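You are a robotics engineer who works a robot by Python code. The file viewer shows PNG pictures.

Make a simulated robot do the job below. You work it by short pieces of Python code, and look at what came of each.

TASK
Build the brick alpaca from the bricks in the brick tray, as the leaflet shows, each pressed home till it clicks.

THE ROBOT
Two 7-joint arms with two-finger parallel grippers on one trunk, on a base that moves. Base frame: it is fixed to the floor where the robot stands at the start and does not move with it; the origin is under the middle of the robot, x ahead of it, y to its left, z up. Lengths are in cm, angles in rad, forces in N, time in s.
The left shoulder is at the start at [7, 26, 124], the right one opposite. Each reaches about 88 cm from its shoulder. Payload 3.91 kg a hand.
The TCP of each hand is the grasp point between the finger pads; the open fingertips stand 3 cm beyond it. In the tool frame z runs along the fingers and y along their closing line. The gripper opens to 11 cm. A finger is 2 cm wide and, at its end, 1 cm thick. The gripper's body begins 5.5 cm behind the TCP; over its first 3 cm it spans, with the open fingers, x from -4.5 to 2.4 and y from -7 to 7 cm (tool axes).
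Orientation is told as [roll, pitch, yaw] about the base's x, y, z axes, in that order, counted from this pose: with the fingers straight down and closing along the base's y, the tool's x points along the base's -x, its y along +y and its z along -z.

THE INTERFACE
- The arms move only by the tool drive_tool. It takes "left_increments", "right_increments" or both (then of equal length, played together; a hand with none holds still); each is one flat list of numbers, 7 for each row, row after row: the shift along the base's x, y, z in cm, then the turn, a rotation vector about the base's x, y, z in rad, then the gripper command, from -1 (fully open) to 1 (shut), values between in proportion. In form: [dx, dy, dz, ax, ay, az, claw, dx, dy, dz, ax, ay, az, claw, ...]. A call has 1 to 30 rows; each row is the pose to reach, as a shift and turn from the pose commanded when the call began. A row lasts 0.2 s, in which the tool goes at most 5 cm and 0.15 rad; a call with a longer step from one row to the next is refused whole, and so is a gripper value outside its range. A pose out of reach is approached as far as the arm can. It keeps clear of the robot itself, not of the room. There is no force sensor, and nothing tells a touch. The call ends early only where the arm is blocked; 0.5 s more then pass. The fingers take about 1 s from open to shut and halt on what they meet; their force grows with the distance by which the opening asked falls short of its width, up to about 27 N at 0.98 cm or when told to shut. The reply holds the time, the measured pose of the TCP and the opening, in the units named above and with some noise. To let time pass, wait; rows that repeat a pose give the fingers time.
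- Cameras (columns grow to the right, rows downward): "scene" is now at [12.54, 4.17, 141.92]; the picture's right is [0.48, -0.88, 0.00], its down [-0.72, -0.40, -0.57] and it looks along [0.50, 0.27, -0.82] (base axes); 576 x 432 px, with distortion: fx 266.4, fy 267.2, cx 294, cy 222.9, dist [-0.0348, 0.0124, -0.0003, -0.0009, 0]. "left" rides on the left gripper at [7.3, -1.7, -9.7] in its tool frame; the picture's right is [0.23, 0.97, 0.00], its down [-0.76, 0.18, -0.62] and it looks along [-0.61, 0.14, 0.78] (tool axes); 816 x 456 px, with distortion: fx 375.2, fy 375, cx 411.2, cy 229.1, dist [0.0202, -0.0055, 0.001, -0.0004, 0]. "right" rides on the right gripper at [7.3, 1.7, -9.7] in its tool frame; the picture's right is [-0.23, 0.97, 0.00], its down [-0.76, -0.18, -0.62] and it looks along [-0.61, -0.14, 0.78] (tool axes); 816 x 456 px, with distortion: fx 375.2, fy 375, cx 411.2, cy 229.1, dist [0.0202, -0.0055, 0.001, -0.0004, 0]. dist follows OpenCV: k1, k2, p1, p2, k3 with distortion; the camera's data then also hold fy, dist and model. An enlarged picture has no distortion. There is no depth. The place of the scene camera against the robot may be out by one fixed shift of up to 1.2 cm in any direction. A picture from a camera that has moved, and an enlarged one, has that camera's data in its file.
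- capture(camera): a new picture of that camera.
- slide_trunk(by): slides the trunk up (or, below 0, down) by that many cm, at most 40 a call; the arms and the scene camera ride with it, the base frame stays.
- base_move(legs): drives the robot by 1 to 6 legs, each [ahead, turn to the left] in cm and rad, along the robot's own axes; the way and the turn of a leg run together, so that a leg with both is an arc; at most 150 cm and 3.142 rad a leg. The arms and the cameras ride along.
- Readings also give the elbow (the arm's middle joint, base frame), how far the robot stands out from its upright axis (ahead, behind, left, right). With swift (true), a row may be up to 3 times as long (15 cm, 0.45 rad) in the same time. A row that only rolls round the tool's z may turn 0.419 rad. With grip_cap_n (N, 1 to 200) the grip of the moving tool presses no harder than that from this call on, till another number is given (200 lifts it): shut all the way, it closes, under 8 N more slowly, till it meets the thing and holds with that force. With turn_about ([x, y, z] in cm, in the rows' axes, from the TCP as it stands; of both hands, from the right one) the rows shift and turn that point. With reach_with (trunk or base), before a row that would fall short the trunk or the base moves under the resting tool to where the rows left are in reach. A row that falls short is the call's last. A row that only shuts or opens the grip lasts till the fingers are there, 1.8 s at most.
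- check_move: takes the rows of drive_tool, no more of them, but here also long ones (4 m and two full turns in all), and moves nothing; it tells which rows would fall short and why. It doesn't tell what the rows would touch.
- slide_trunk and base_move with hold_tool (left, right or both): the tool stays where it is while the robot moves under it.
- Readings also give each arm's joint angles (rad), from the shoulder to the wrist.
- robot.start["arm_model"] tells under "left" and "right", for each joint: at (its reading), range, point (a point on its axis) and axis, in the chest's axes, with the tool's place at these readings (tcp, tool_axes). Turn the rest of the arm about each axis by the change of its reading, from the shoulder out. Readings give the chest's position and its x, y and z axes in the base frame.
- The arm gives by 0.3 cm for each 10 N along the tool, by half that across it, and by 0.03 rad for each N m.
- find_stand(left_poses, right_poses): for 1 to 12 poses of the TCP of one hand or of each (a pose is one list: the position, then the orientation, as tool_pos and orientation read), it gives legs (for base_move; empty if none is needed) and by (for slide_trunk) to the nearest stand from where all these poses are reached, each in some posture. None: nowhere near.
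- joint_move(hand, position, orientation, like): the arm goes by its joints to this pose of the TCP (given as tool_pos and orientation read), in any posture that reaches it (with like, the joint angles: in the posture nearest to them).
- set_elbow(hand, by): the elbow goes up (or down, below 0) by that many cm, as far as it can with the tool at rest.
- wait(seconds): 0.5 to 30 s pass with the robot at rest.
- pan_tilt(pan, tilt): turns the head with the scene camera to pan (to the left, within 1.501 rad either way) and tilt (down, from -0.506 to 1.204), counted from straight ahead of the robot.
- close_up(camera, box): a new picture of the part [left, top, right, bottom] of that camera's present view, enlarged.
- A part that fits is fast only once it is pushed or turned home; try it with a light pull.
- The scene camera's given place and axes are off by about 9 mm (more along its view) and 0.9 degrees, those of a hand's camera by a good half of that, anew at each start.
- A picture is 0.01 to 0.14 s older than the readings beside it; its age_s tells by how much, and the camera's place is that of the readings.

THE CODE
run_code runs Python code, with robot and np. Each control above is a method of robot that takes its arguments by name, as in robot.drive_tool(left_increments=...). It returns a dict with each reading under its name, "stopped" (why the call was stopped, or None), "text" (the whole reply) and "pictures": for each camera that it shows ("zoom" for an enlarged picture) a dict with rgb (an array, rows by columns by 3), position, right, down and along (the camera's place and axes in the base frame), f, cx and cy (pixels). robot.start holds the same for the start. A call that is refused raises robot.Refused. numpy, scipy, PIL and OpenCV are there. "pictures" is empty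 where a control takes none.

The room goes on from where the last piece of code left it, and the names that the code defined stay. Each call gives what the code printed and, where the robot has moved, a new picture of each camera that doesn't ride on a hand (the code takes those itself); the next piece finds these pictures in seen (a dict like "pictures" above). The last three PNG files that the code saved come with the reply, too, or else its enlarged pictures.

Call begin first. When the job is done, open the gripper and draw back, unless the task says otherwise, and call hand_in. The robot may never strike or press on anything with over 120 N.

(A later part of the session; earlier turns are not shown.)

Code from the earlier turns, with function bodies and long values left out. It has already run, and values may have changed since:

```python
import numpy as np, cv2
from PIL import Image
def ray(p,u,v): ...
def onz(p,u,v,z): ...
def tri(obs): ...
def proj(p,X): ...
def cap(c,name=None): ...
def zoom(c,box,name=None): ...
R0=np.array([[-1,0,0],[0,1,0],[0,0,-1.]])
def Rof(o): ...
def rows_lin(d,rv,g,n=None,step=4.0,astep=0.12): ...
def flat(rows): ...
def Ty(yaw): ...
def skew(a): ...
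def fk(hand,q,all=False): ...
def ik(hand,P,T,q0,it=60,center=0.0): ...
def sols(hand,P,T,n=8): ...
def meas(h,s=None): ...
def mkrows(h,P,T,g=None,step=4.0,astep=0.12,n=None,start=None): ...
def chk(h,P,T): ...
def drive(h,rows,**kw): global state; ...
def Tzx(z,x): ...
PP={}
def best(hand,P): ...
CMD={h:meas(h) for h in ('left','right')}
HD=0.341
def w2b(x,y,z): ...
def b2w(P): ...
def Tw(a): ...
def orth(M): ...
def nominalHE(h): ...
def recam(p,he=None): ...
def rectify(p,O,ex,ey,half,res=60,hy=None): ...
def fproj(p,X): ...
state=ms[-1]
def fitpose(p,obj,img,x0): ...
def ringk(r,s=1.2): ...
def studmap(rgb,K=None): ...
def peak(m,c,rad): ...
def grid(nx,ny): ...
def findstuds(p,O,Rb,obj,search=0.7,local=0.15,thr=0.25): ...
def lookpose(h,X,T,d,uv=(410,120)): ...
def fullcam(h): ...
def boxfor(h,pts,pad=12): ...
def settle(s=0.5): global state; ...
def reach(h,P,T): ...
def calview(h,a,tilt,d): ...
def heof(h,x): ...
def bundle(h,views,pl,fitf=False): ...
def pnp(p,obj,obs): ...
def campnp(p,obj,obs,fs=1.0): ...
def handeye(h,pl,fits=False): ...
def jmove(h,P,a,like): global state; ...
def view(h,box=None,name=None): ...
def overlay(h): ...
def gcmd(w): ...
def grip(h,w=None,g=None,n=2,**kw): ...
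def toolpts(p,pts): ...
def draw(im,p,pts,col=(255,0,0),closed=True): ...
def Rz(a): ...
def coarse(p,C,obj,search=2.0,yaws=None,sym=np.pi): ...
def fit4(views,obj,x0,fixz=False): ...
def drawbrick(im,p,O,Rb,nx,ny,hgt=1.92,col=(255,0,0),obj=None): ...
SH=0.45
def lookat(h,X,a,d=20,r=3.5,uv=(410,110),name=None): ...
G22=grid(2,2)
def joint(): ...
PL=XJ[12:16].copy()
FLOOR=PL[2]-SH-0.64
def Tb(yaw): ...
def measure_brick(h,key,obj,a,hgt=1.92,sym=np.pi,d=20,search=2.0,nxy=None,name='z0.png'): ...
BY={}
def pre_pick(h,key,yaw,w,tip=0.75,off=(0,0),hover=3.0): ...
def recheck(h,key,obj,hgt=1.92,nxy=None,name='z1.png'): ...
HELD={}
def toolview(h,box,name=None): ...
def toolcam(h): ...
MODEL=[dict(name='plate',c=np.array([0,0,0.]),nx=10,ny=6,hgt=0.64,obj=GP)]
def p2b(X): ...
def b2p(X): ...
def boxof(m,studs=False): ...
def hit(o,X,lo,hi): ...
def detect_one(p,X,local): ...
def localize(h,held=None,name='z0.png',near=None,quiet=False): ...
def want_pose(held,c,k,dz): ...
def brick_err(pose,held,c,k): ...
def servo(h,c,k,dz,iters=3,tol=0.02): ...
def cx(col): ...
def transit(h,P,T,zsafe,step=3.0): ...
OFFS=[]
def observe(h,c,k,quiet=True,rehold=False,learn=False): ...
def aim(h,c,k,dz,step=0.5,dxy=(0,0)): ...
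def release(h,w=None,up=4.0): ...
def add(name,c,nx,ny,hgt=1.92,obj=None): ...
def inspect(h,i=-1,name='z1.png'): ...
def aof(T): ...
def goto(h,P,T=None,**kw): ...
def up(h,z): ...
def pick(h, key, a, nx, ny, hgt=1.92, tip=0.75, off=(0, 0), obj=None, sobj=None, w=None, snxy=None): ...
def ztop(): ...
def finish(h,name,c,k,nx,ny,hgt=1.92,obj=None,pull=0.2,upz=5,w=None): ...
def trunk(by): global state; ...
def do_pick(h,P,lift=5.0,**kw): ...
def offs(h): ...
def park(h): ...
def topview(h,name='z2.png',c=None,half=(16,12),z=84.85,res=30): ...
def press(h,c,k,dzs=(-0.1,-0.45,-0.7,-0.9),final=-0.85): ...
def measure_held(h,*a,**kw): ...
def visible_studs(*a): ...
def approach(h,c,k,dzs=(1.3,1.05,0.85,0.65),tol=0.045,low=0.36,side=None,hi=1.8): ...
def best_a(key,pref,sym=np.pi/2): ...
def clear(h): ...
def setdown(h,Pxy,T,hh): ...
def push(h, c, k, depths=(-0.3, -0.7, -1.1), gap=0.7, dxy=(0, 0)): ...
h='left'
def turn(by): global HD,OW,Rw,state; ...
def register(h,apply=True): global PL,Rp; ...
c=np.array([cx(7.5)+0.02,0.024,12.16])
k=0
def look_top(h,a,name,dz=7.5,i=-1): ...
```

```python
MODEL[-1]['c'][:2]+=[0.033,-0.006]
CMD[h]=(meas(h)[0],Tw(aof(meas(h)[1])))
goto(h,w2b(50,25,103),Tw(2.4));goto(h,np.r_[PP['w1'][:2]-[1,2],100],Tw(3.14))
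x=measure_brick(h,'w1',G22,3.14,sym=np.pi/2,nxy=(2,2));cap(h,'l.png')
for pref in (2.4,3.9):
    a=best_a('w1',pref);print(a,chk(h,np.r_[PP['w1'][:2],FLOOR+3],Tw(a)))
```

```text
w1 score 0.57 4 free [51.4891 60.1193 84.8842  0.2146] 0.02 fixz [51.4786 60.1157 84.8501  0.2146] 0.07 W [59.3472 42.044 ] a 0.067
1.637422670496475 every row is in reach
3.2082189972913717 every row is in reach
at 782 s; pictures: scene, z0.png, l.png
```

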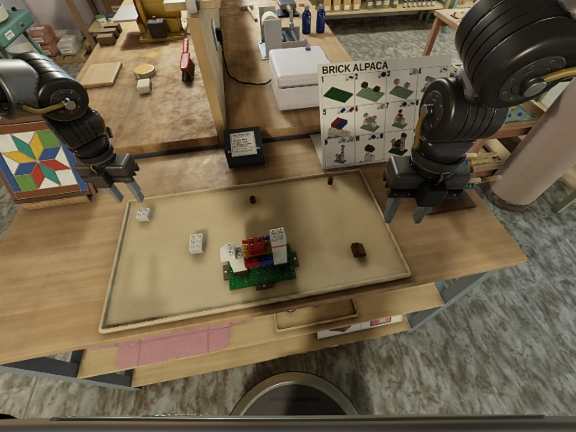

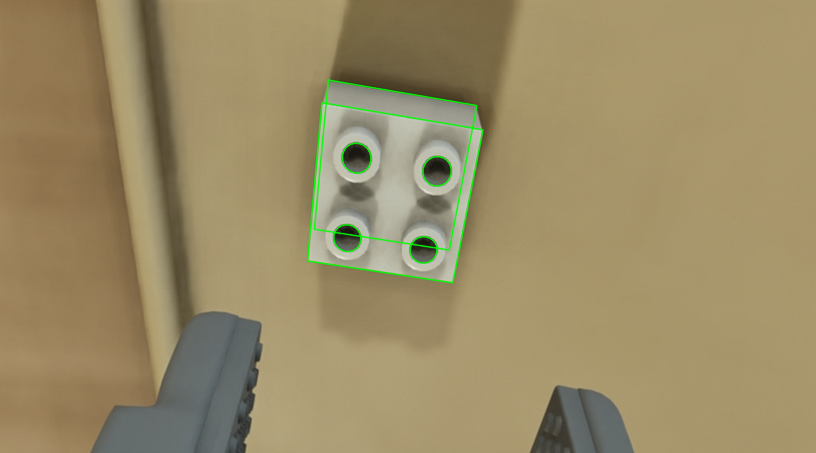

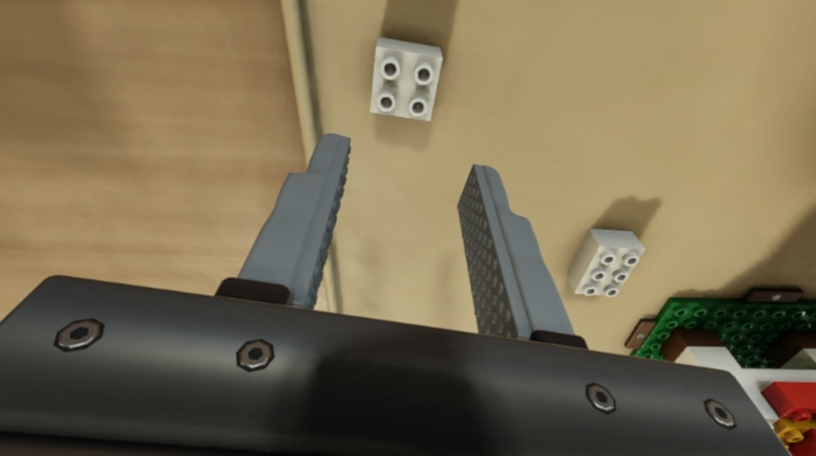

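```python
goto('right',w2b(42,-26,105),Tw(3.14))
_approach=approach
def approach(h,c,k,dzs=(1.3,1.05,0.85,0.65),tol=0.045,low=0.38,side=None,hi=1.8,reh=True):
    sd=np.zeros(2) if side is None else np.array(side,float)
    if side is not None: hi=max(hi,2.7)
    Pw,Tw_=want_pose(HELD[h],np.array(c)+np.r_[sd*0.3,0],k,hi)
    if not transit(h,Pw,Tw_,max(ztop()+3.75+2.5,91)): return False
    if reh:
        H=HELD[h];hh=measure_held(h,H['nx'],H['ny'],H['hgt'],obj=H['obj'],O0=H['O'],quiet=True)
        if hh is None: return False
        print('re-held',(hh['O']-H['O']).round(3),(hh['rv']-H['rv']).round(4));hh['O']=0.7*hh['O']+0.3*H['O'];HELD[h]=hh
    OFFS.clear();observe(h,c,k,learn=True,quiet=False)
    for i,dz in enumerate(dzs):
        aim(h,c,k,dz,dxy=sd*(0.25,0.14,0.1,0.08)[i]);e,er,g,hh=observe(h,c,k,learn=True)
        if i==0: OFFS.pop(0)
    for t in range(5):
        aim(h,c,k,low,step=0.3);print('low',end='');e,er,g,hh=observe(h,c,k)
        if np.abs(e[:2]).max()<tol and abs(er[2])<0.008: return True
        aim(h,c,k,0.7+0.07*t,dxy=sd*0.07);observe(h,c,k,learn=True)
    return False
c=np.array([cx(7.5)+0.04,0.018,14.08]);k=2
if pick(h,'w1',best_a('w1',3.2),2,2,snxy=(2,2),w=4.4):
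    if approach(h,c,k) and press(h,c,k): finish(h,'w1',c,k,2,2)
```

```text
recheck 4 [0.0172 0.1254 0.     0.0022] 0.05
width 3.05 [-0.0472  0.0516  0.0799]
held 4 O [-0.0225  0.0156  1.2962] rot [-0.0032 -0.0093 -0.0005] free tilt [-0.0041 -0.0121] res 0.1 w 3.05
re-held [ 0.015 -0.006 -0.004] [-0.0038 -0.0055 -0.0009]
loc 16 / 16 dx [-0.085 -0.174  0.023 -0.001 -0.001  0.002] rms 0.13 {'ws': (2, [0.1, -0.1])}
  err [0.108 0.001 1.682] [-0.003 -0.003 -0.001] give [0. 0. 0.] slip [0. 0. 0.] n 16 w 3.05
  err [-0.014 -0.021  1.258] [-0.002 -0.003 -0.001] give [-0.009 -0.009 -0.021] slip [0. 0. 0.] n 16 w 3.05
  err [ 0.039 -0.04   1.043] [ 0.008  0.006 -0.001] give [ 0.024 -0.025 -0.003] slip [0. 0. 0.] n 16 w 3.05
  err [ 0.055 -0.021  0.836] [-0.003 -0.002 -0.001] give [ 0.034 -0.012 -0.009] slip [0. 0. 0.] n 16 w 3.05
  err [-0.     0.041  0.661] [-0.003 -0.002 -0.   ] give [-0.002  0.034  0.008] slip [0. 0. 0.] n 16 w 3.05
low  err [ 0.001 -0.04   0.434] [-0.001 -0.002 -0.001] give [-0.001 -0.038  0.054] slip [0. 0. 0.] n 16 w 3.05
-0.1  err [ 0.009 -0.039  0.409] [-0.     0.005 -0.   ] give [ 0.013 -0.04   0.513] slip [ 0.001 -0.001  0.004] n 15 w 3.05
-0.45  err [-0.002 -0.044  0.404] [0.001 0.006 0.001] give [-0.005 -0.049  0.849] slip [ 0.009 -0.003 -0.005] n 16 w 3.05
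-0.7  err [ 0.101 -0.04   0.376] [0.002 0.013 0.   ] give [ 0.077 -0.051  1.042] slip [ 0.033 -0.007 -0.034] n 18 w 3.05
-0.9  err [-0.003 -0.014 -0.022] [0.001 0.008 0.003] give [-0.009 -0.022  0.826] slip [ 0.013 -0.006 -0.052] n 16 w 3.05
pull  err [-0.023 -0.009 -0.034] [-0.     0.008  0.004] give [-0.002 -0.008 -0.215] slip [-0.011  0.002  0.018] n 16 w 3.05
loc 17 / 17 dx [ 0.001  0.004 -0.05   0.     0.001  0.006] rms 0.16 {'red22': (2, [-0.0, -0.1]), 'ws': (2, [0.1, -0.1]), 'blue': (1, [-0.1, 0.1])}
inspect w1 4 free [-0.02  -0.013 -0.021] 0.0065 res 0.06 fixz [-0.011 -0.011]
at 812 s; pictures: scene, z0.png, z1.png
```

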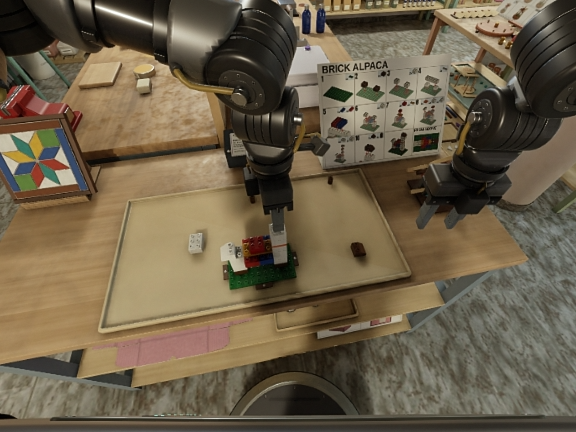

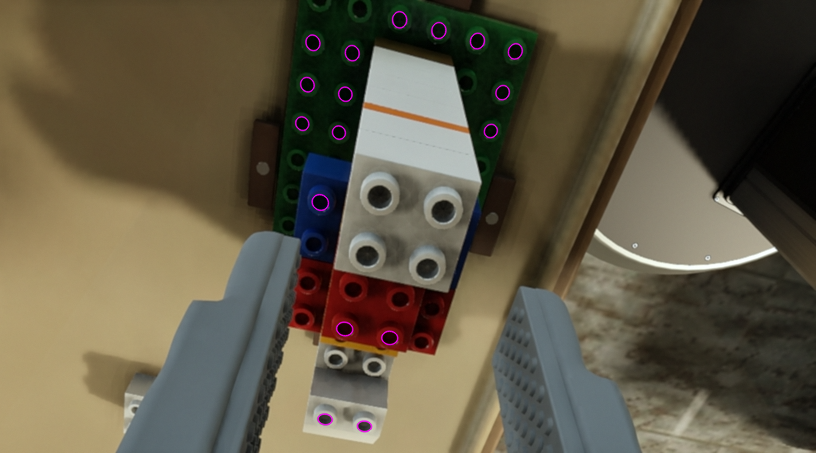

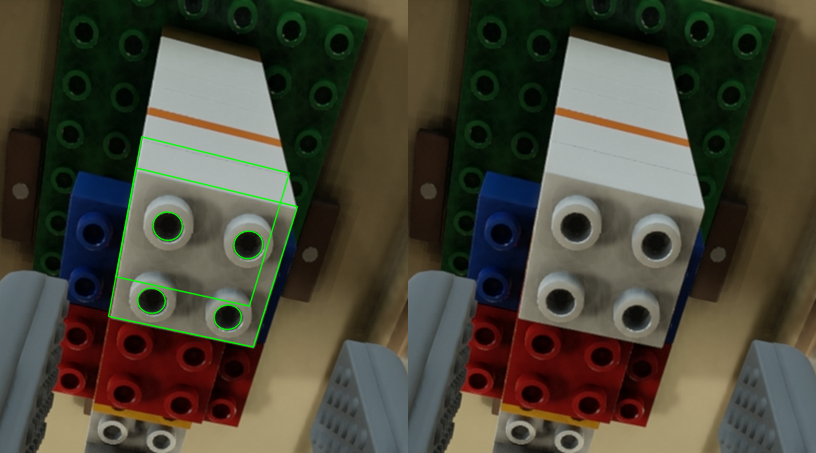

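```python
MODEL[-1]['c'][:2]+=[-0.011,-0.011]
_press=press
def press(h,c,k,dzs=(-0.1,-0.45,-0.7,-0.9),final=-0.85,first=0.12,tries=5):
    for t in range(tries):
        aim(h,c,k,first,step=0.3);print('touch',end='');e,er,g,hh=observe(h,c,k)
        if e[2]<0.365 and np.abs(e[:2]).max()<0.15: return _press(h,c,k,dzs,final)
        aim(h,c,k,0.75+0.06*t);observe(h,c,k,learn=True);aim(h,c,k,0.55);observe(h,c,k,learn=True)
    print('caught every time');return False
G32=grid(3,2)
clear(h);goto(h,np.r_[PP['w23'][:2]+[2,2],CMD[h][0][2]],Tw(3.14))
x=measure_brick(h,'w23',G32,3.14,sym=np.pi,nxy=(3,2),d=22);cap(h,'l.png')
a=best_a('w23',3.14,np.pi);T=Tw(a);P=np.r_[PP['w23'][:2],FLOOR+3.75]+T@[-0.8,0,0]
print(a,[b2p(P+T@[i,j,-5.5]).round(1) for i in (-4.5,2.4) for j in (-7,7)])
```

```text
w23 score 0.57 6 free [44.4615 42.1538 84.8589  0.2898] 0.03 fixz [44.4584 42.1528 84.8501  0.2898] 0.04 W [49.755  25.3126] a 0.142
3.283389278476835 [array([-22.9,   4.6,   8.2]), array([-9. ,  3.8,  8.2]), array([-22.5,  11.5,   8.2]), array([-8.5, 10.6,  8.2])]
at 818 s; pictures: scene, z0.png, l.png
```

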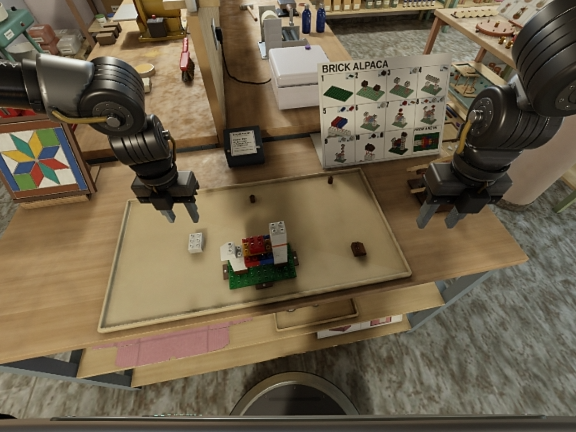

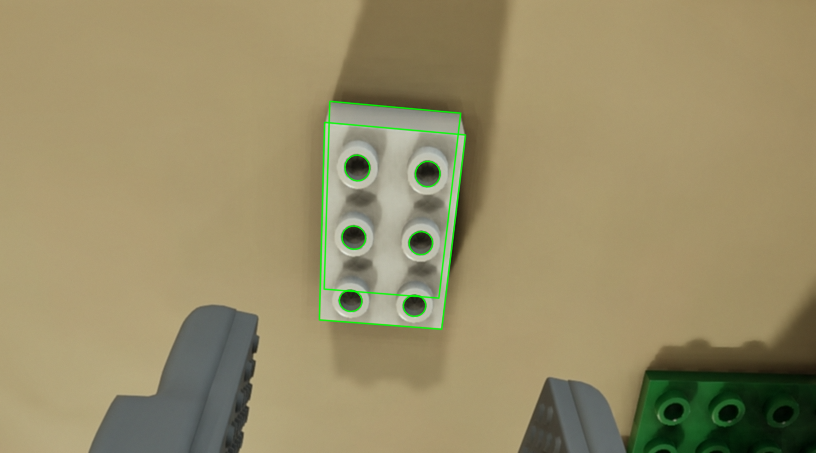

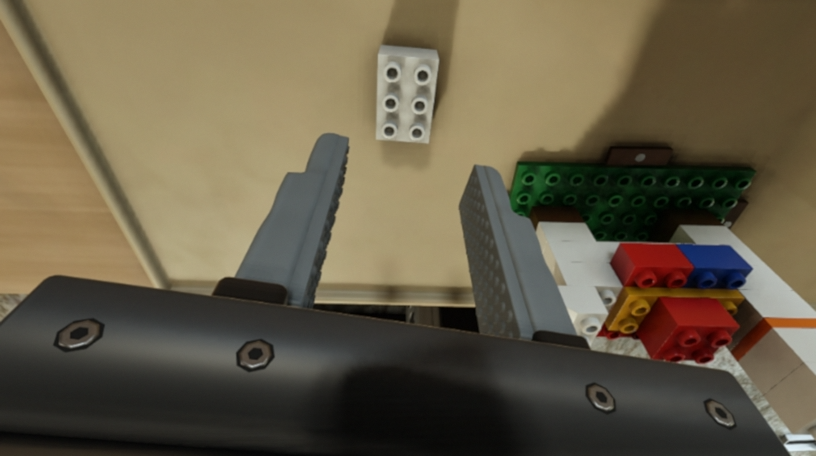

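```python
c=np.array([cx(8)+0.03,0.012,16.0]);k=2+0.004/(np.pi/2)
if pick(h,'w23',a,3,2,snxy=(3,2),w=4.5,off=(-0.8,0)):
    if approach(h,c,k) and press(h,c,k): finish(h,'w23',c,k,3,2)
```

```text
recheck 6 [-0.0522  0.016   0.     -0.0012] 0.41
width 3.04 [ 0.1443  0.0578 -0.1601]
held 6 O [0.7117 0.0098 1.2765] rot [-0.002  -0.0118  0.003 ] free tilt [-0.0026 -0.0144] res 0.14 w 3.04
re-held [ 0.017 -0.012 -0.014] [-0.0007  0.0043  0.0022]
loc 14 / 15 dx [-0.144 -0.024 -0.09   0.    -0.001  0.004] rms 0.15 {'ws': (2, [0.1, -0.1])}
  err [0.102 0.03  1.592] [-0.003 -0.008  0.007] give [0. 0. 0.] slip [0. 0. 0.] n 14 w 3.04
  err [-0.007 -0.02   1.322] [-0.     0.003 -0.001] give [-0.002 -0.009  0.012] slip [0. 0. 0.] n 15 w 3.04
  err [ 0.021 -0.02   1.094] [-0.     0.003 -0.002] give [ 0.013 -0.009  0.023] slip [0. 0. 0.] n 14 w 3.04
  err [-0.07   0.029  0.878] [-0.     0.003 -0.001] give [-0.045  0.02   0.02 ] slip [0. 0. 0.] n 15 w 3.04
  err [-0.035 -0.063  0.655] [ 0.     0.005 -0.002] give [-0.022 -0.047  0.006] slip [0. 0. 0.] n 14 w 3.04
low  err [-0.046 -0.025  0.38 ] [-0.001 -0.006 -0.002] give [-0.053 -0.022 -0.004] slip [0. 0. 0.] n 14 w 3.04
  err [ 0.001 -0.001  0.705] [-0.001 -0.006 -0.002] give [-0.006  0.001  0.001] slip [0. 0. 0.] n 14 w 3.04
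low  err [-0.083 -0.006  0.353] [-0.003 -0.006 -0.   ] give [-0.09  -0.002 -0.031] slip [0. 0. 0.] n 13 w 3.04
  err [-0.06   0.009  0.749] [-0.002 -0.006 -0.001] give [-0.057  0.01  -0.022] slip [0. 0. 0.] n 13 w 3.04
low  err [-0.038  0.025  0.378] [-0.002 -0.006 -0.001] give [-0.045  0.028 -0.007] slip [0. 0. 0.] n 14 w 3.04
touch  err [-0.051 -0.021  0.288] [-0.001 -0.004  0.   ] give [-0.056 -0.02   0.165] slip [0. 0. 0.] n 14 w 3.04
-0.1  err [-0.057 -0.017  0.257] [ 0.    -0.004 -0.   ] give [-0.065 -0.018  0.353] slip [ 0.002 -0.001 -0.001] n 14 w 3.04
-0.45  err [-0.041 -0.026 -0.008] [-0.    -0.003 -0.001] give [-0.048 -0.027  0.437] slip [ 0.002 -0.001 -0.002] n 13 w 3.04
-0.85  err [-0.036 -0.043 -0.032] [ 0.001  0.002 -0.   ] give [-0.037 -0.046  0.816] slip [ 0.004 -0.002 -0.004] n 13 w 3.04
pull  err [-0.105 -0.012 -0.012] [-0.002 -0.002  0.   ] give [-0.107 -0.009 -0.211] slip [-0.001  0.001  0.002] n 14 w 3.04
loc 18 / 18 dx [-0.152 -0.063 -0.129  0.     0.004  0.002] rms 0.13 {'red24': (1, [0.0, 0.2]), 'blue': (2, [0.0, 0.0]), 'red22': (2, [-0.1, -0.1]), 'ws': (2, [0.1, -0.0])}
inspect w23 6 free [-0.023 -0.001 -0.034] 0.0041 res 0.04 fixz [-0.01   0.002]
at 851 s; pictures: scene, z0.png, z1.png
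```

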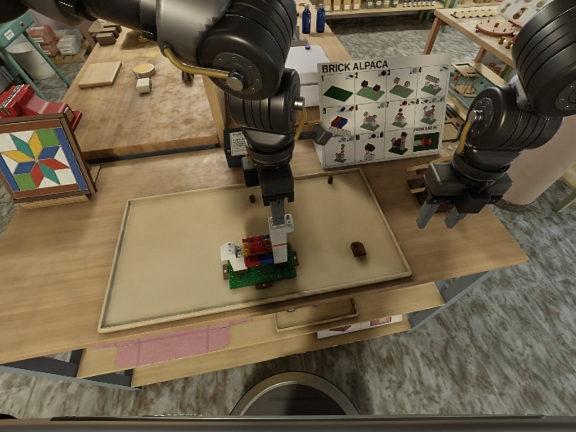

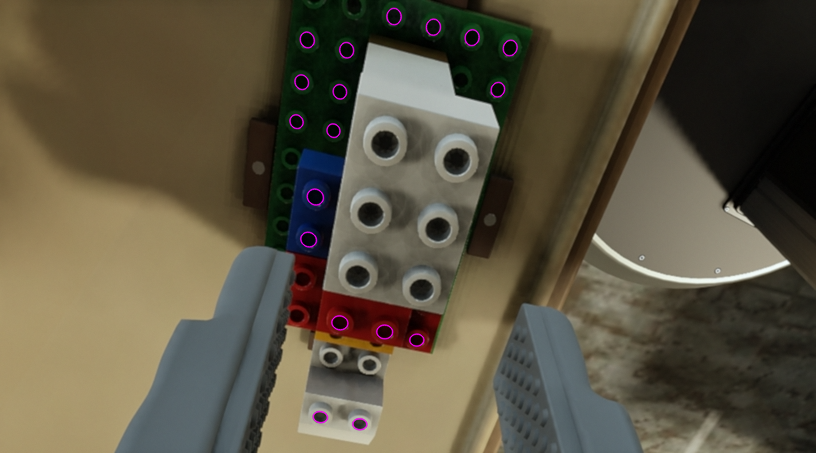

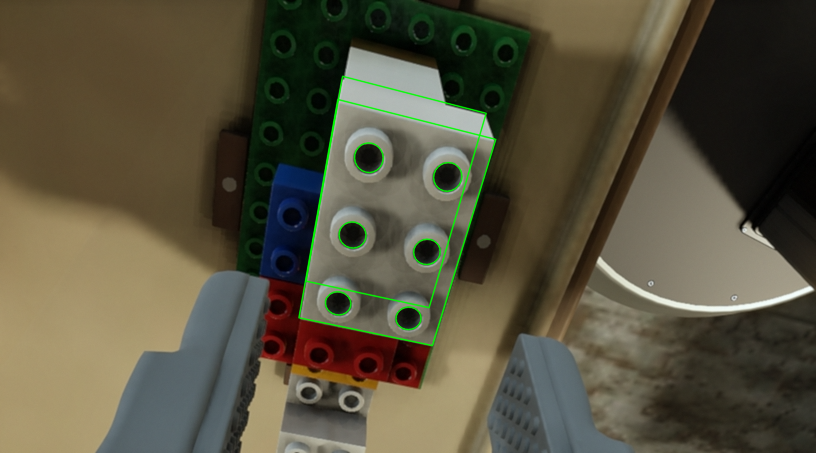

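```python
MODEL[-1]['c']+=[-0.012,0.002,-0.015]
G11=grid(1,1)
clear(h);goto(h,np.r_[PP['r1'][:2]+[-3,1],CMD[h][0][2]],Tw(3.14))
vs=[]
for a in (1.9,4.5):
    C=np.r_[PP['r1'][:2],84.85];p=lookat(h,C,a,d=19,r=3.5)
    x,s=coarse(p,C,G11,search=2.3,yaws=[0]);p['obs']=findstuds(p,x[:3],np.eye(3),G11,search=0.2);vs.append(p);PP['r1']=x[:3].copy();print(x,s)
X,e=tri([(p,*p['obs'][0][1]) for p in vs]);print(X,e,b2w(X));PP['r1']=np.r_[X[:2],84.85];BY['r1']=0
def drawround(im,p,O,Rb,r=0.78,col=(0,255,0)):
    th=np.linspace(0,2*np.pi,41);cc=np.c_[np.cos(th),np.sin(th),0*th]
    for rr,zz in ((0.28,0),(r,-SH),(r,-SH-1.92)): draw(im,p,(rr*cc+[0,0,zz])@Rb.T+O,col)
for i,p in enumerate(vs):
    im=p['rgb'].copy();drawround(im,p,onz(p,*p['obs'][0][1],84.85),np.eye(3));Image.fromarray(np.hstack([im[:,204:612],p['rgb'][:,204:612]])).save(f'z{i}.png')
```

```text
[61.0702 31.0323 84.85    0.    ] 0.59406495
[61.1369 31.049  84.85    0.    ] 0.58687496
[61.1015 31.0478 84.8625] [0.03, 0.03] [64.5786 11.8748 84.8625]
at 863 s; pictures: scene, z0.png, z1.png
```

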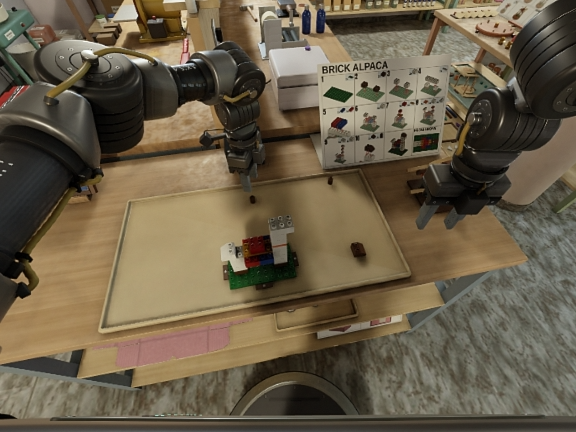

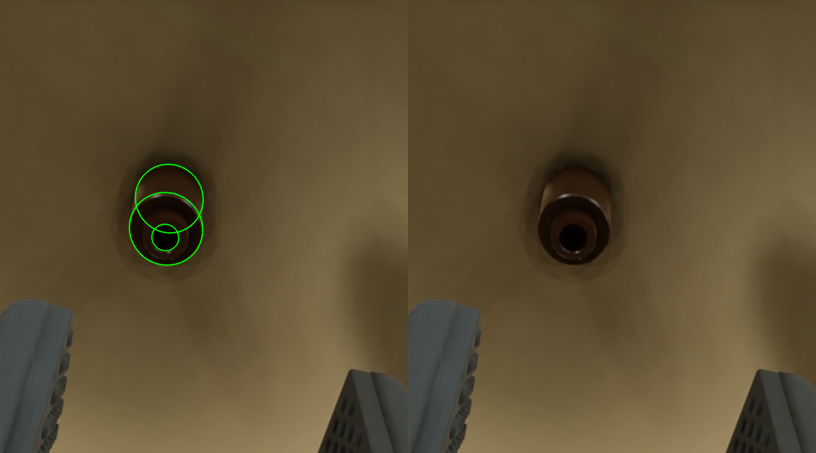

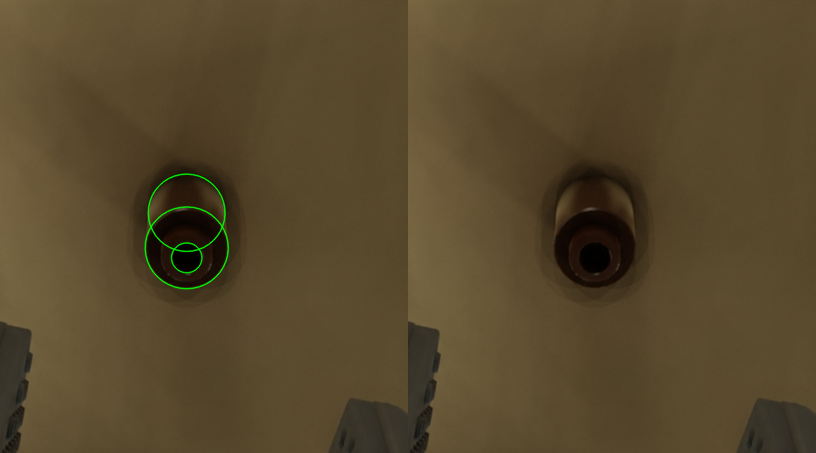

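```python
def held_round(h,Oz,Oxy=(0,0),name='z1.png',search=0.5):
    O=np.array([Oxy[0],Oxy[1],Oz]);cs=np.array([[i*1.5,j*1.5,k] for i in (-1,1) for j in (-1,1) for k in (0,2.37)])+O
    uv=fproj(toolcam(h),cs);a=uv.min(0)-4;b=uv.max(0)+4
    p=toolview(h,[int(a[0]),int(a[1]),int(b[0]),int(b[1])])
    obs=findstuds(p,O,R0,G11,search=search,thr=0.5)
    if not obs: Image.fromarray(p['rgb']).save(name);print('no stud');return None
    O=onz(p,*obs[0][1],Oz);im=p['rgb'].copy();drawround(im,p,O,R0)
    Image.fromarray(np.hstack([im[:,204:612],p['rgb'][:,204:612]])).save(name)
    return dict(O=O,R=R0.copy(),nx=1,ny=1,hgt=1.92,obj=G11,n=1,rv=np.zeros(3),p=p,uv=obs[0][1])
def pick_round(h,key,a,tip=0.8,xo=0.0):
    P,T=pre_pick(h,key,HD+a,3.4,tip,(-xo,0))
    hh=held_round(h,3+3+tip-2.37,(xo,0));print('hover',hh['O'])
    if np.abs(hh['O'][:2]-[xo,0]).max()>0.45: return False
    P=P+T@np.r_[hh['O'][:2]-[xo,0.02],0]
    if not goto(h,P+[0,0,0.5],step=1.0): return False
    if not goto(h,P,step=0.5): return False
    settle();Oz=meas(h)[0][2]*0.5+0.5*P[2]-0.04-84.85;hh=held_round(h,Oz,(xo,0));print('down',hh['O'])
    if abs(hh['O'][1]-0.02)>0.08: P=P+T@np.r_[0,hh['O'][1]-0.02,0];goto(h,P);settle()
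    grip(h,2.1,n=1);grip(h,g=1,n=1);settle();print(state[h+'_width'])
    goto(h,P+[0,0,4],step=1.2);settle();HELD[h]=held_round(h,Oz,hh['O'][:2]);print('held',HELD[h]['O']);return True
print(chk(h,np.r_[PP['r1'][:2],FLOOR+3.6],Tw(3.34)))
pick_round(h,'r1',3.34)
```

```text
every row is in reach
hover [-0.0545  0.0495  4.43  ]
down [-0.051 -0.015  1.385]
1.45
held [-0.086   0.0131  1.385 ]
at 872 s; pictures: scene, z1.png
```

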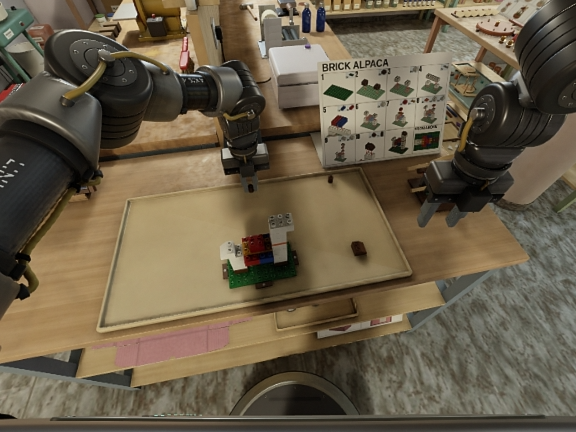

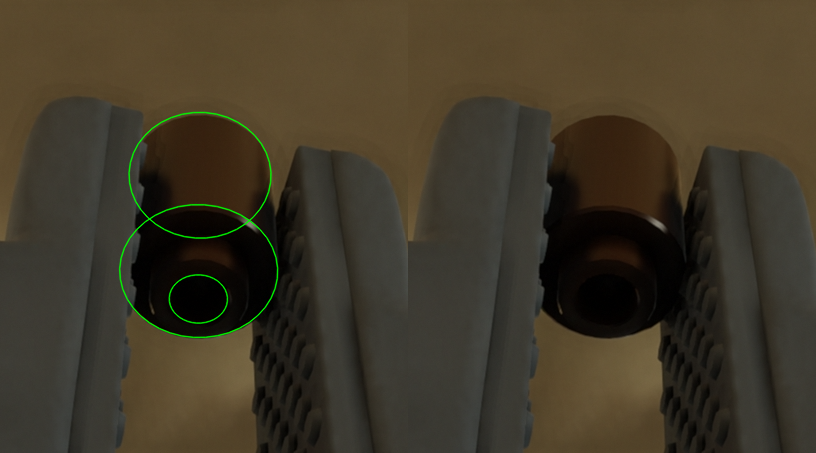

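```python
c=np.array([cx(7)+0.018,-0.8+0.008,17.9]);k=3
Pw,Tw_=want_pose(HELD[h],c,k,1.8)
transit(h,Pw,Tw_,ztop()+6.5)
hh=held_round(h,HELD[h]['O'][2],HELD[h]['O'][:2],name='z2.png');print(hh['O']);HELD[h]=hh
print(approach(h,c,k,reh=False,low=0.5,tol=0.035));print(state['left_joint angles'])
```

```text
[-0.0816  0.0149  1.385 ]
loc 18 / 19 dx [-0.039 -0.069 -0.108 -0.003  0.003 -0.001] rms 0.24 {'blue': (3, [0.0, -0.0]), 'w2': (2, [-0.3, 0.1]), 'yp': (2, [0.2, -0.1]), 'red22': (4, [0.3, -0.1]), 'ws': (2, [-0.2, 0.1]), 'w23': (4, [-0.1, 0.0])}
  err [ 0.086 -0.024  1.627] [-0.001 -0.006 -0.005] give [0. 0. 0.] slip [0. 0. 0.] n 18 w 1.45
  err [0.014 0.013 1.315] [-0.     0.003  0.004] give [0.009 0.007 0.008] slip [0. 0. 0.] n 19 w 1.45
  err [ 0.021 -0.067  1.086] [-0.     0.004  0.003] give [ 0.013 -0.033  0.018] slip [0. 0. 0.] n 19 w 1.45
  err [-0.092 -0.026  0.867] [-0.002 -0.005 -0.005] give [-0.065 -0.015  0.011] slip [0. 0. 0.] n 19 w 1.45
  err [-0.067 -0.002  0.635] [-0.003 -0.005 -0.005] give [-0.055  0.002 -0.012] slip [0. 0. 0.] n 19 w 1.45
low  err [-0.053  0.023  0.522] [-0.001  0.004  0.004] give [-0.048  0.024  0.022] slip [0. 0. 0.] n 19 w 1.45
  err [-0.022 -0.04   0.701] [-0.001  0.004  0.003] give [-0.013 -0.031  0.001] slip [0. 0. 0.] n 19 w 1.45
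low  err [ 0.001 -0.027  0.53 ] [-0.001  0.004  0.003] give [ 0.006 -0.026  0.03 ] slip [0. 0. 0.] n 19 w 1.45
True
[1.944, 0.103, -1.84, 1.939, -1.23, 0.265, 0.471]
at 887 s; pictures: scene, z2.png, z0.png
```

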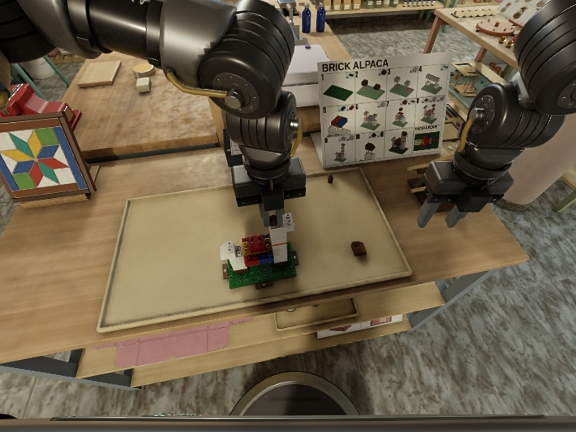

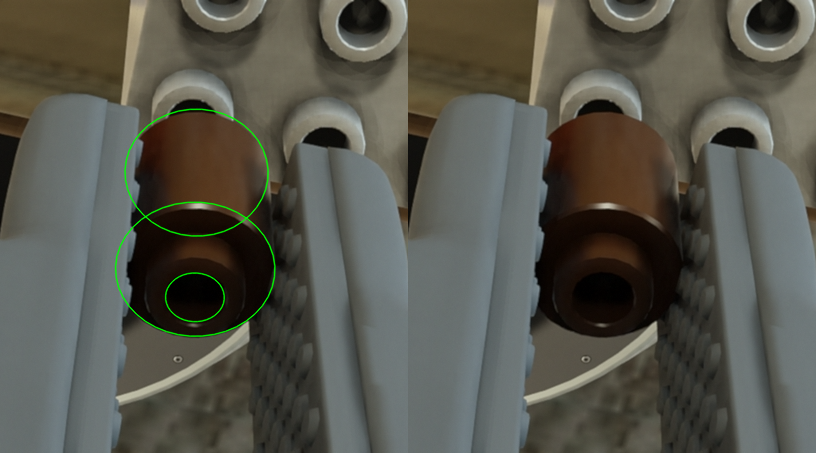

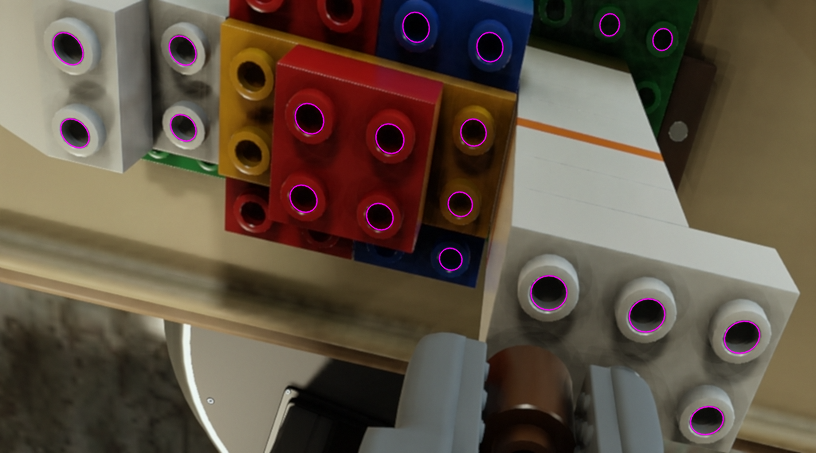

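```python
for dz in (0.35,0.2,0.05):
    aim(h,c,k,dz,step=0.3);print(dz,end='');e,er,g,_=observe(h,c,k)
hh=held_round(h,HELD[h]['O'][2],HELD[h]['O'][:2],name='z2.png');print(hh['O'])
```

```text
0.35  err [ 0.02  -0.006  0.369] [-0.001  0.004  0.003] give [ 0.025 -0.005  0.019] slip [0. 0. 0.] n 19 w 1.45
0.2  err [-0.022  0.013  0.329] [-0.001  0.004  0.004] give [-0.017  0.014  0.129] slip [0. 0. 0.] n 19 w 1.45
0.05  err [-0.019  0.01   0.323] [-0.001  0.003  0.004] give [-0.016  0.011  0.273] slip [0. 0. 0.] n 19 w 1.45
[-0.0813  0.015   1.385 ]
at 890 s; pictures: scene, z0.png, z2.png
```

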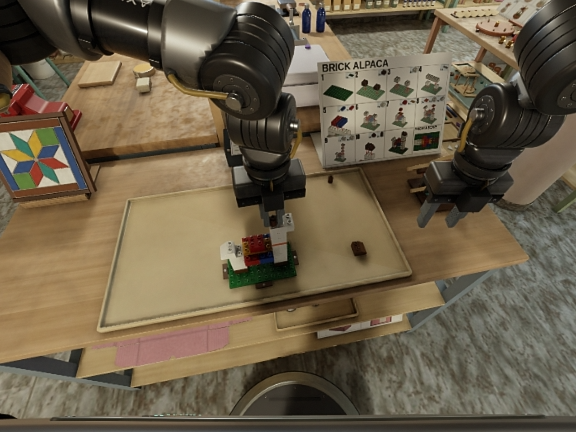

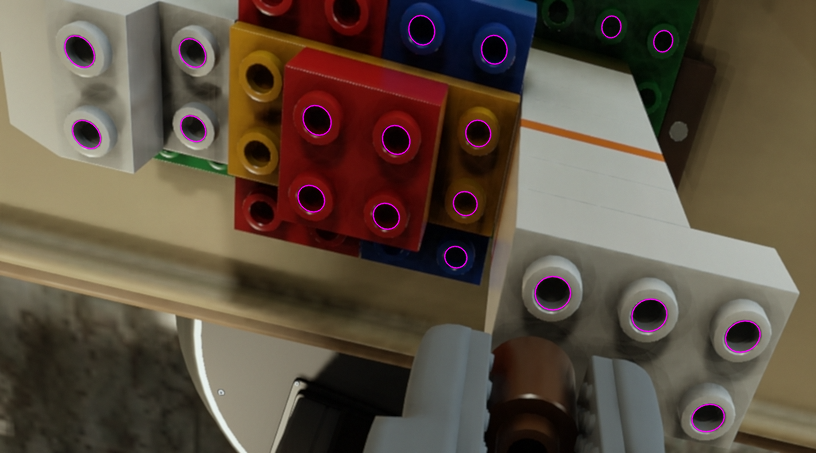

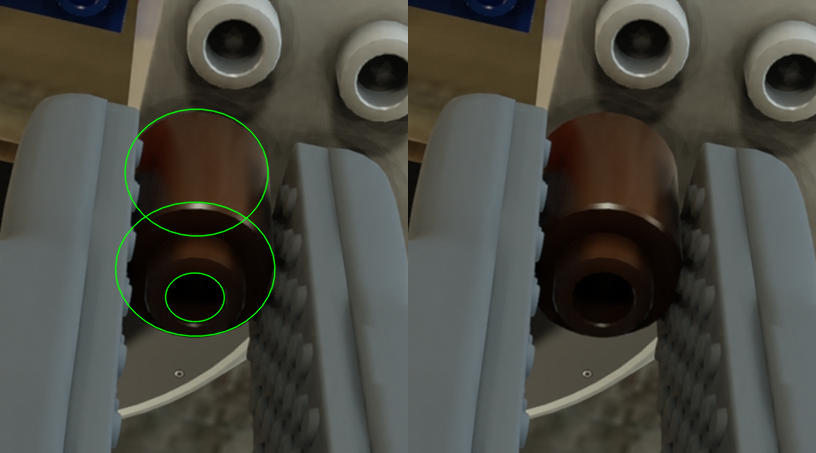

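```python
aim(h,c,k,0.8)
HELD[h]=held_round(h,1.475,(-0.13,0.015),name='z2.png');print(HELD[h]['O'])
def seat_round(h,c,k,tries=4):
    for t in range(tries):
        for i in range(5):
            aim(h,c,k,0.75+0.05*i);observe(h,c,k,learn=True)
            aim(h,c,k,0.5,step=0.3);print('low',end='');e,er,g,_=observe(h,c,k,learn=True)
            if np.abs(e[:2]).max()<0.04: break
        for dz in (0.33,0.15):
            aim(h,c,k,dz,step=0.3);print(dz,end='');e,er,g,_=observe(h,c,k)
        if e[2]<0.36: return True
    return False
print(seat_round(h,c,k,tries=2))
```

```text
[-0.1417  0.029   1.475 ]
  err [-0.046  0.035  0.72 ] [-0.001  0.004  0.004] give [-0.034  0.031 -0.025] slip [0. 0. 0.] n 19 w 1.45
low  err [-0.057 -0.053  0.498] [-0.001  0.004  0.003] give [-0.045 -0.044 -0.001] slip [0. 0. 0.] n 19 w 1.45
  err [-0.036 -0.022  0.79 ] [-0.001  0.004  0.003] give [-0.028 -0.018 -0.009] slip [0. 0. 0.] n 19 w 1.45
low  err [-0.003 -0.     0.499] [ 0.002 -0.001 -0.001] give [-0.004 -0.003 -0.   ] slip [0. 0. 0.] n 19 w 1.45
0.33  err [0.038 0.032 0.352] [ 0.002 -0.001 -0.001] give [0.037 0.029 0.022] slip [0. 0. 0.] n 20 w 1.45
0.15  err [0.046 0.043 0.242] [ 0.002 -0.001 -0.001] give [0.045 0.039 0.092] slip [0. 0. 0.] n 21 w 1.45
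True
at 897 s; pictures: scene, z2.png, z0.png
```

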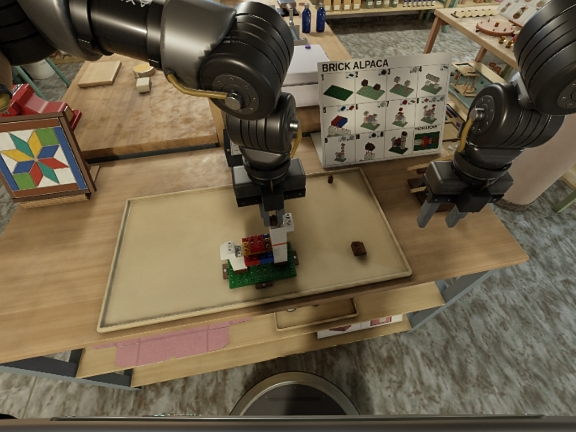

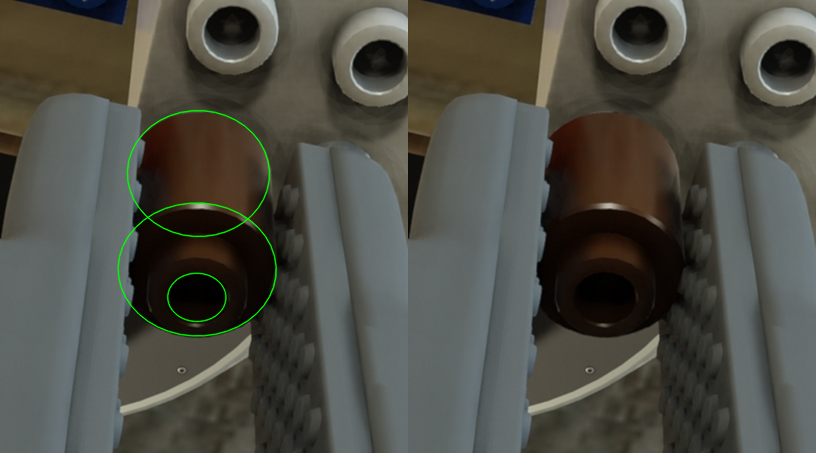

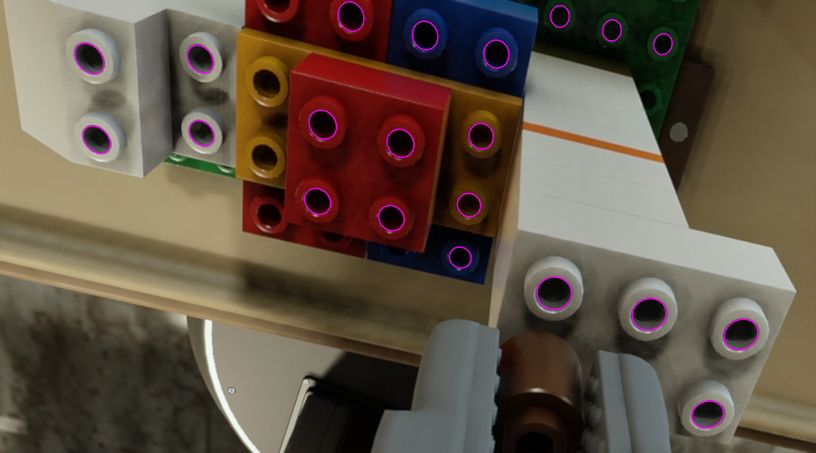

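```python
aim(h,c,k,0.8)
HELD[h]=held_round(h,1.30,(-0.03,0.005),name='z2.png');print(HELD[h]['O'])
print(seat_round(h,c,k,tries=1))
```

```text
[-0.0251  0.0033  1.3   ]
  err [-0.011  0.007  0.759] [ 0.002 -0.001 -0.001] give [-0.011  0.004  0.008] slip [0. 0. 0.] n 19 w 1.45
low  err [0.004 0.019 0.542] [ 0.002 -0.001 -0.001] give [0.003 0.015 0.038] slip [0. 0. 0.] n 19 w 1.45
0.33  err [ 0.002 -0.015  0.354] [ 0.003 -0.001 -0.002] give [ 0.001 -0.018  0.025] slip [0. 0. 0.] n 19 w 1.45
0.15  err [ 0.002 -0.018  0.274] [ 0.003 -0.001 -0.002] give [ 0.001 -0.022  0.124] slip [0. 0. 0.] n 19 w 1.45
True
at 903 s; pictures: scene, z2.png, z0.png
```

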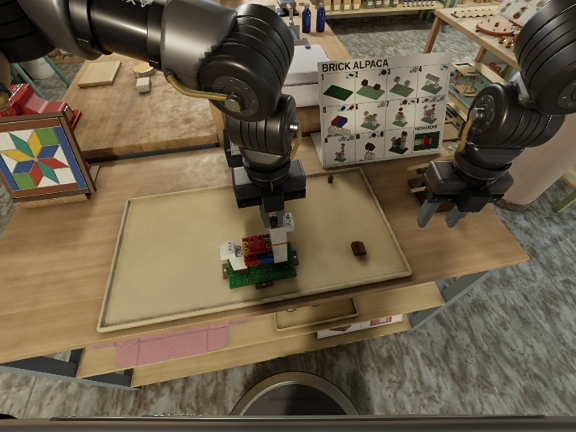

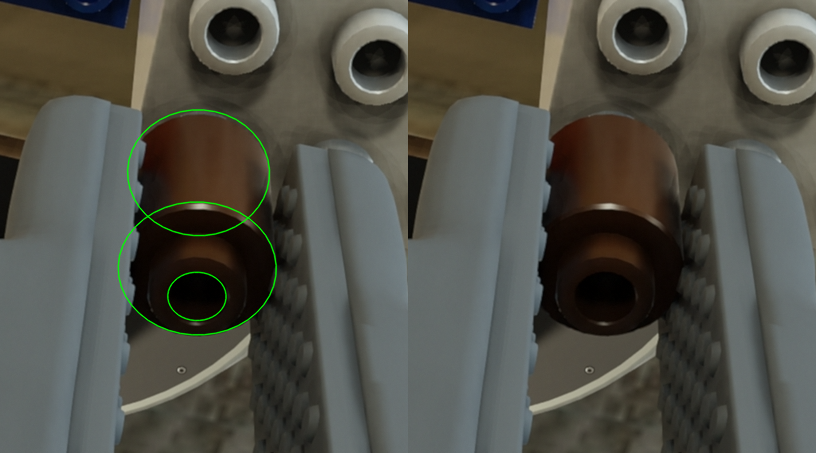

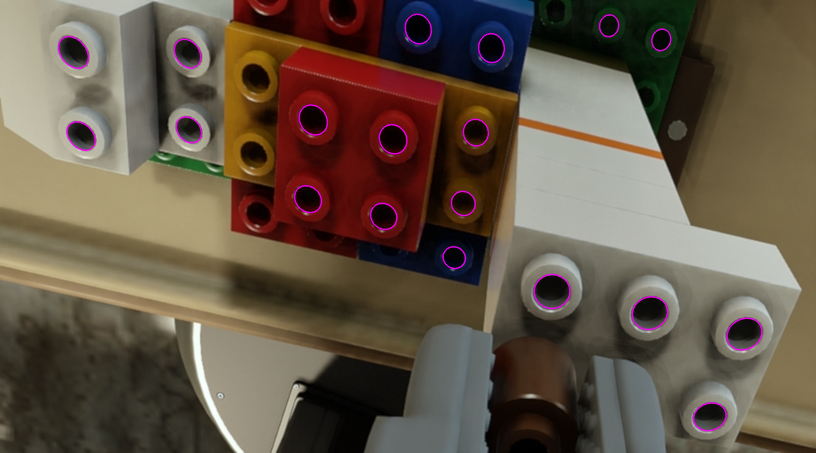

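```python
for dz in (0.0,-0.2,-0.45):
    aim(h,c,k,dz,step=0.3);print(dz,end='');e,er,g,_=observe(h,c,k)
if e[2]<0.08:
    z0=e[2];aim(h,c,k,z0+0.1,step=0.3);print('pull',end='');e,er,g,_=observe(h,c,k)
    hh=held_round(h,1.30,HELD[h]['O'][:2],name='z2.png');print(hh['O'])
```

```text
0.0  err [ 0.002 -0.019  0.159] [ 0.003 -0.001 -0.001] give [ 0.001 -0.024  0.159] slip [0. 0. 0.] n 19 w 1.45
-0.2  err [ 0.003 -0.02  -0.006] [ 0.003 -0.001 -0.001] give [ 0.001 -0.024  0.194] slip [0. 0. 0.] n 19 w 1.45
-0.45  err [ 0.004 -0.023 -0.012] [ 0.004 -0.001 -0.001] give [ 0.003 -0.028  0.438] slip [0. 0. 0.] n 19 w 1.45
pull  err [ 0.005 -0.022 -0.005] [ 0.005 -0.001 -0.003] give [ 0.005 -0.028 -0.093] slip [0. 0. 0.] n 19 w 1.45
[-0.0251  0.0041  1.3   ]
at 907 s; pictures: scene, z0.png, z2.png
```

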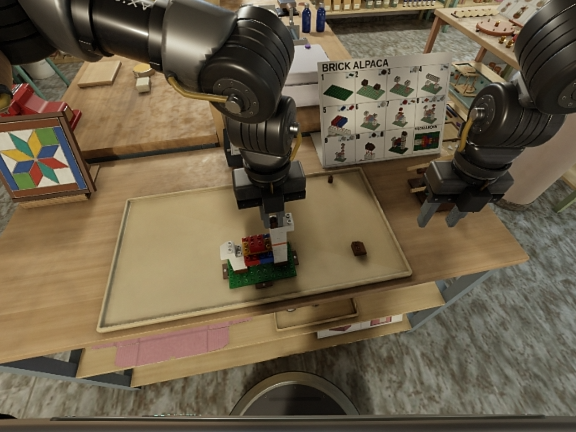

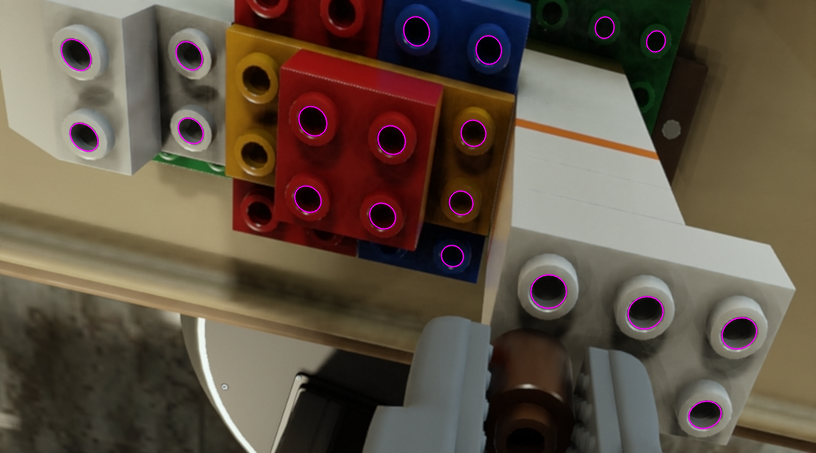

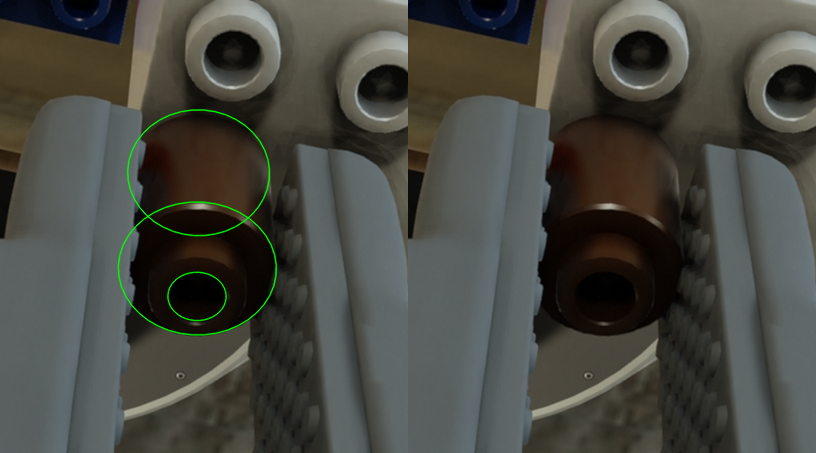

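```python
aim(h,c,k,-0.02);release(h,w=2.8,up=4.5);add('r1',c+[0.003,-0.02,-0.005],1,1)
pose,info=localize(h,None,name='z2.png')
goto(h,w2b(46,30,max(108,CMD[h][0][2])),Tw(3.14))
turn(0.19)
h='right';goto(h,w2b(45,-24,109),Tw(3.14))
d=register(h);print(d)
```

```text
loc 21 / 21 dx [-0.13  -0.023 -0.067 -0.006  0.003 -0.005] rms 0.26 {'blue': (2, [0.1, -0.2]), 'w2': (2, [-0.4, 0.1]), 'yp': (4, [0.2, 0.1]), 'red22': (4, [0.3, -0.1]), 'ws': (2, [-0.2, 0.1]), 'w23': (5, [-0.1, -0.1]), 'r1': (1, [-0.2, 0.3])}
None -1.2 9.81 0.328
loc 26 / 26 dx [-0.195  0.074 -0.135 -0.002  0.002 -0.003] rms 0.24 {'red24': (2, [-0.1, 0.2]), 'blue': (3, [0.1, 0.0]), 'w2': (2, [-0.2, 0.1]), 'yp': (4, [0.3, -0.1]), 'red22': (4, [0.1, -0.4]), 'ws': (2, [-0.1, -0.0]), 'w23': (5, [-0.1, 0.1])}
[-0.1881  0.08   -0.1347 -0.002   0.0022 -0.003 ] [-0.1811  0.1868 -0.0647]
loc 21 / 21 dx [-0.282 -0.031 -0.115 -0.004  0.001 -0.001] rms 0.23 {'red24': (2, [-0.2, 0.0]), 'blue': (2, [0.2, 0.2]), 'w2': (2, [-0.4, 0.1]), 'yp': (4, [0.0, -0.0]), 'red22': (4, [0.5, -0.1]), 'ws': (1, [-0.2, -0.1]), 'r1': (1, [-0.4, -0.0])}
[-0.2798 -0.019  -0.1145 -0.0039  0.0007 -0.0014] [-0.2318  0.1504 -0.0346]
loc 25 / 25 dx [-0.127 -0.013 -0.059  0.002  0.002 -0.003] rms 0.23 {'red24': (2, [-0.0, 0.1]), 'blue': (2, [0.0, -0.1]), 'w2': (2, [-0.0, 0.0]), 'red22': (4, [-0.1, -0.6]), 'ws': (2, [0.1, -0.1]), 'w23': (4, [0.0, 0.1]), 'r1': (1, [0.0, 0.3])}
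[-0.1194 -0.0181 -0.0592  0.0016  0.0025 -0.0027] [-0.1847  0.033  -0.0192]
[-0.1958  0.0143 -0.1028 -0.0014  0.0018 -0.0023]
at 926 s; pictures: scene, z2.png, z0.png
```

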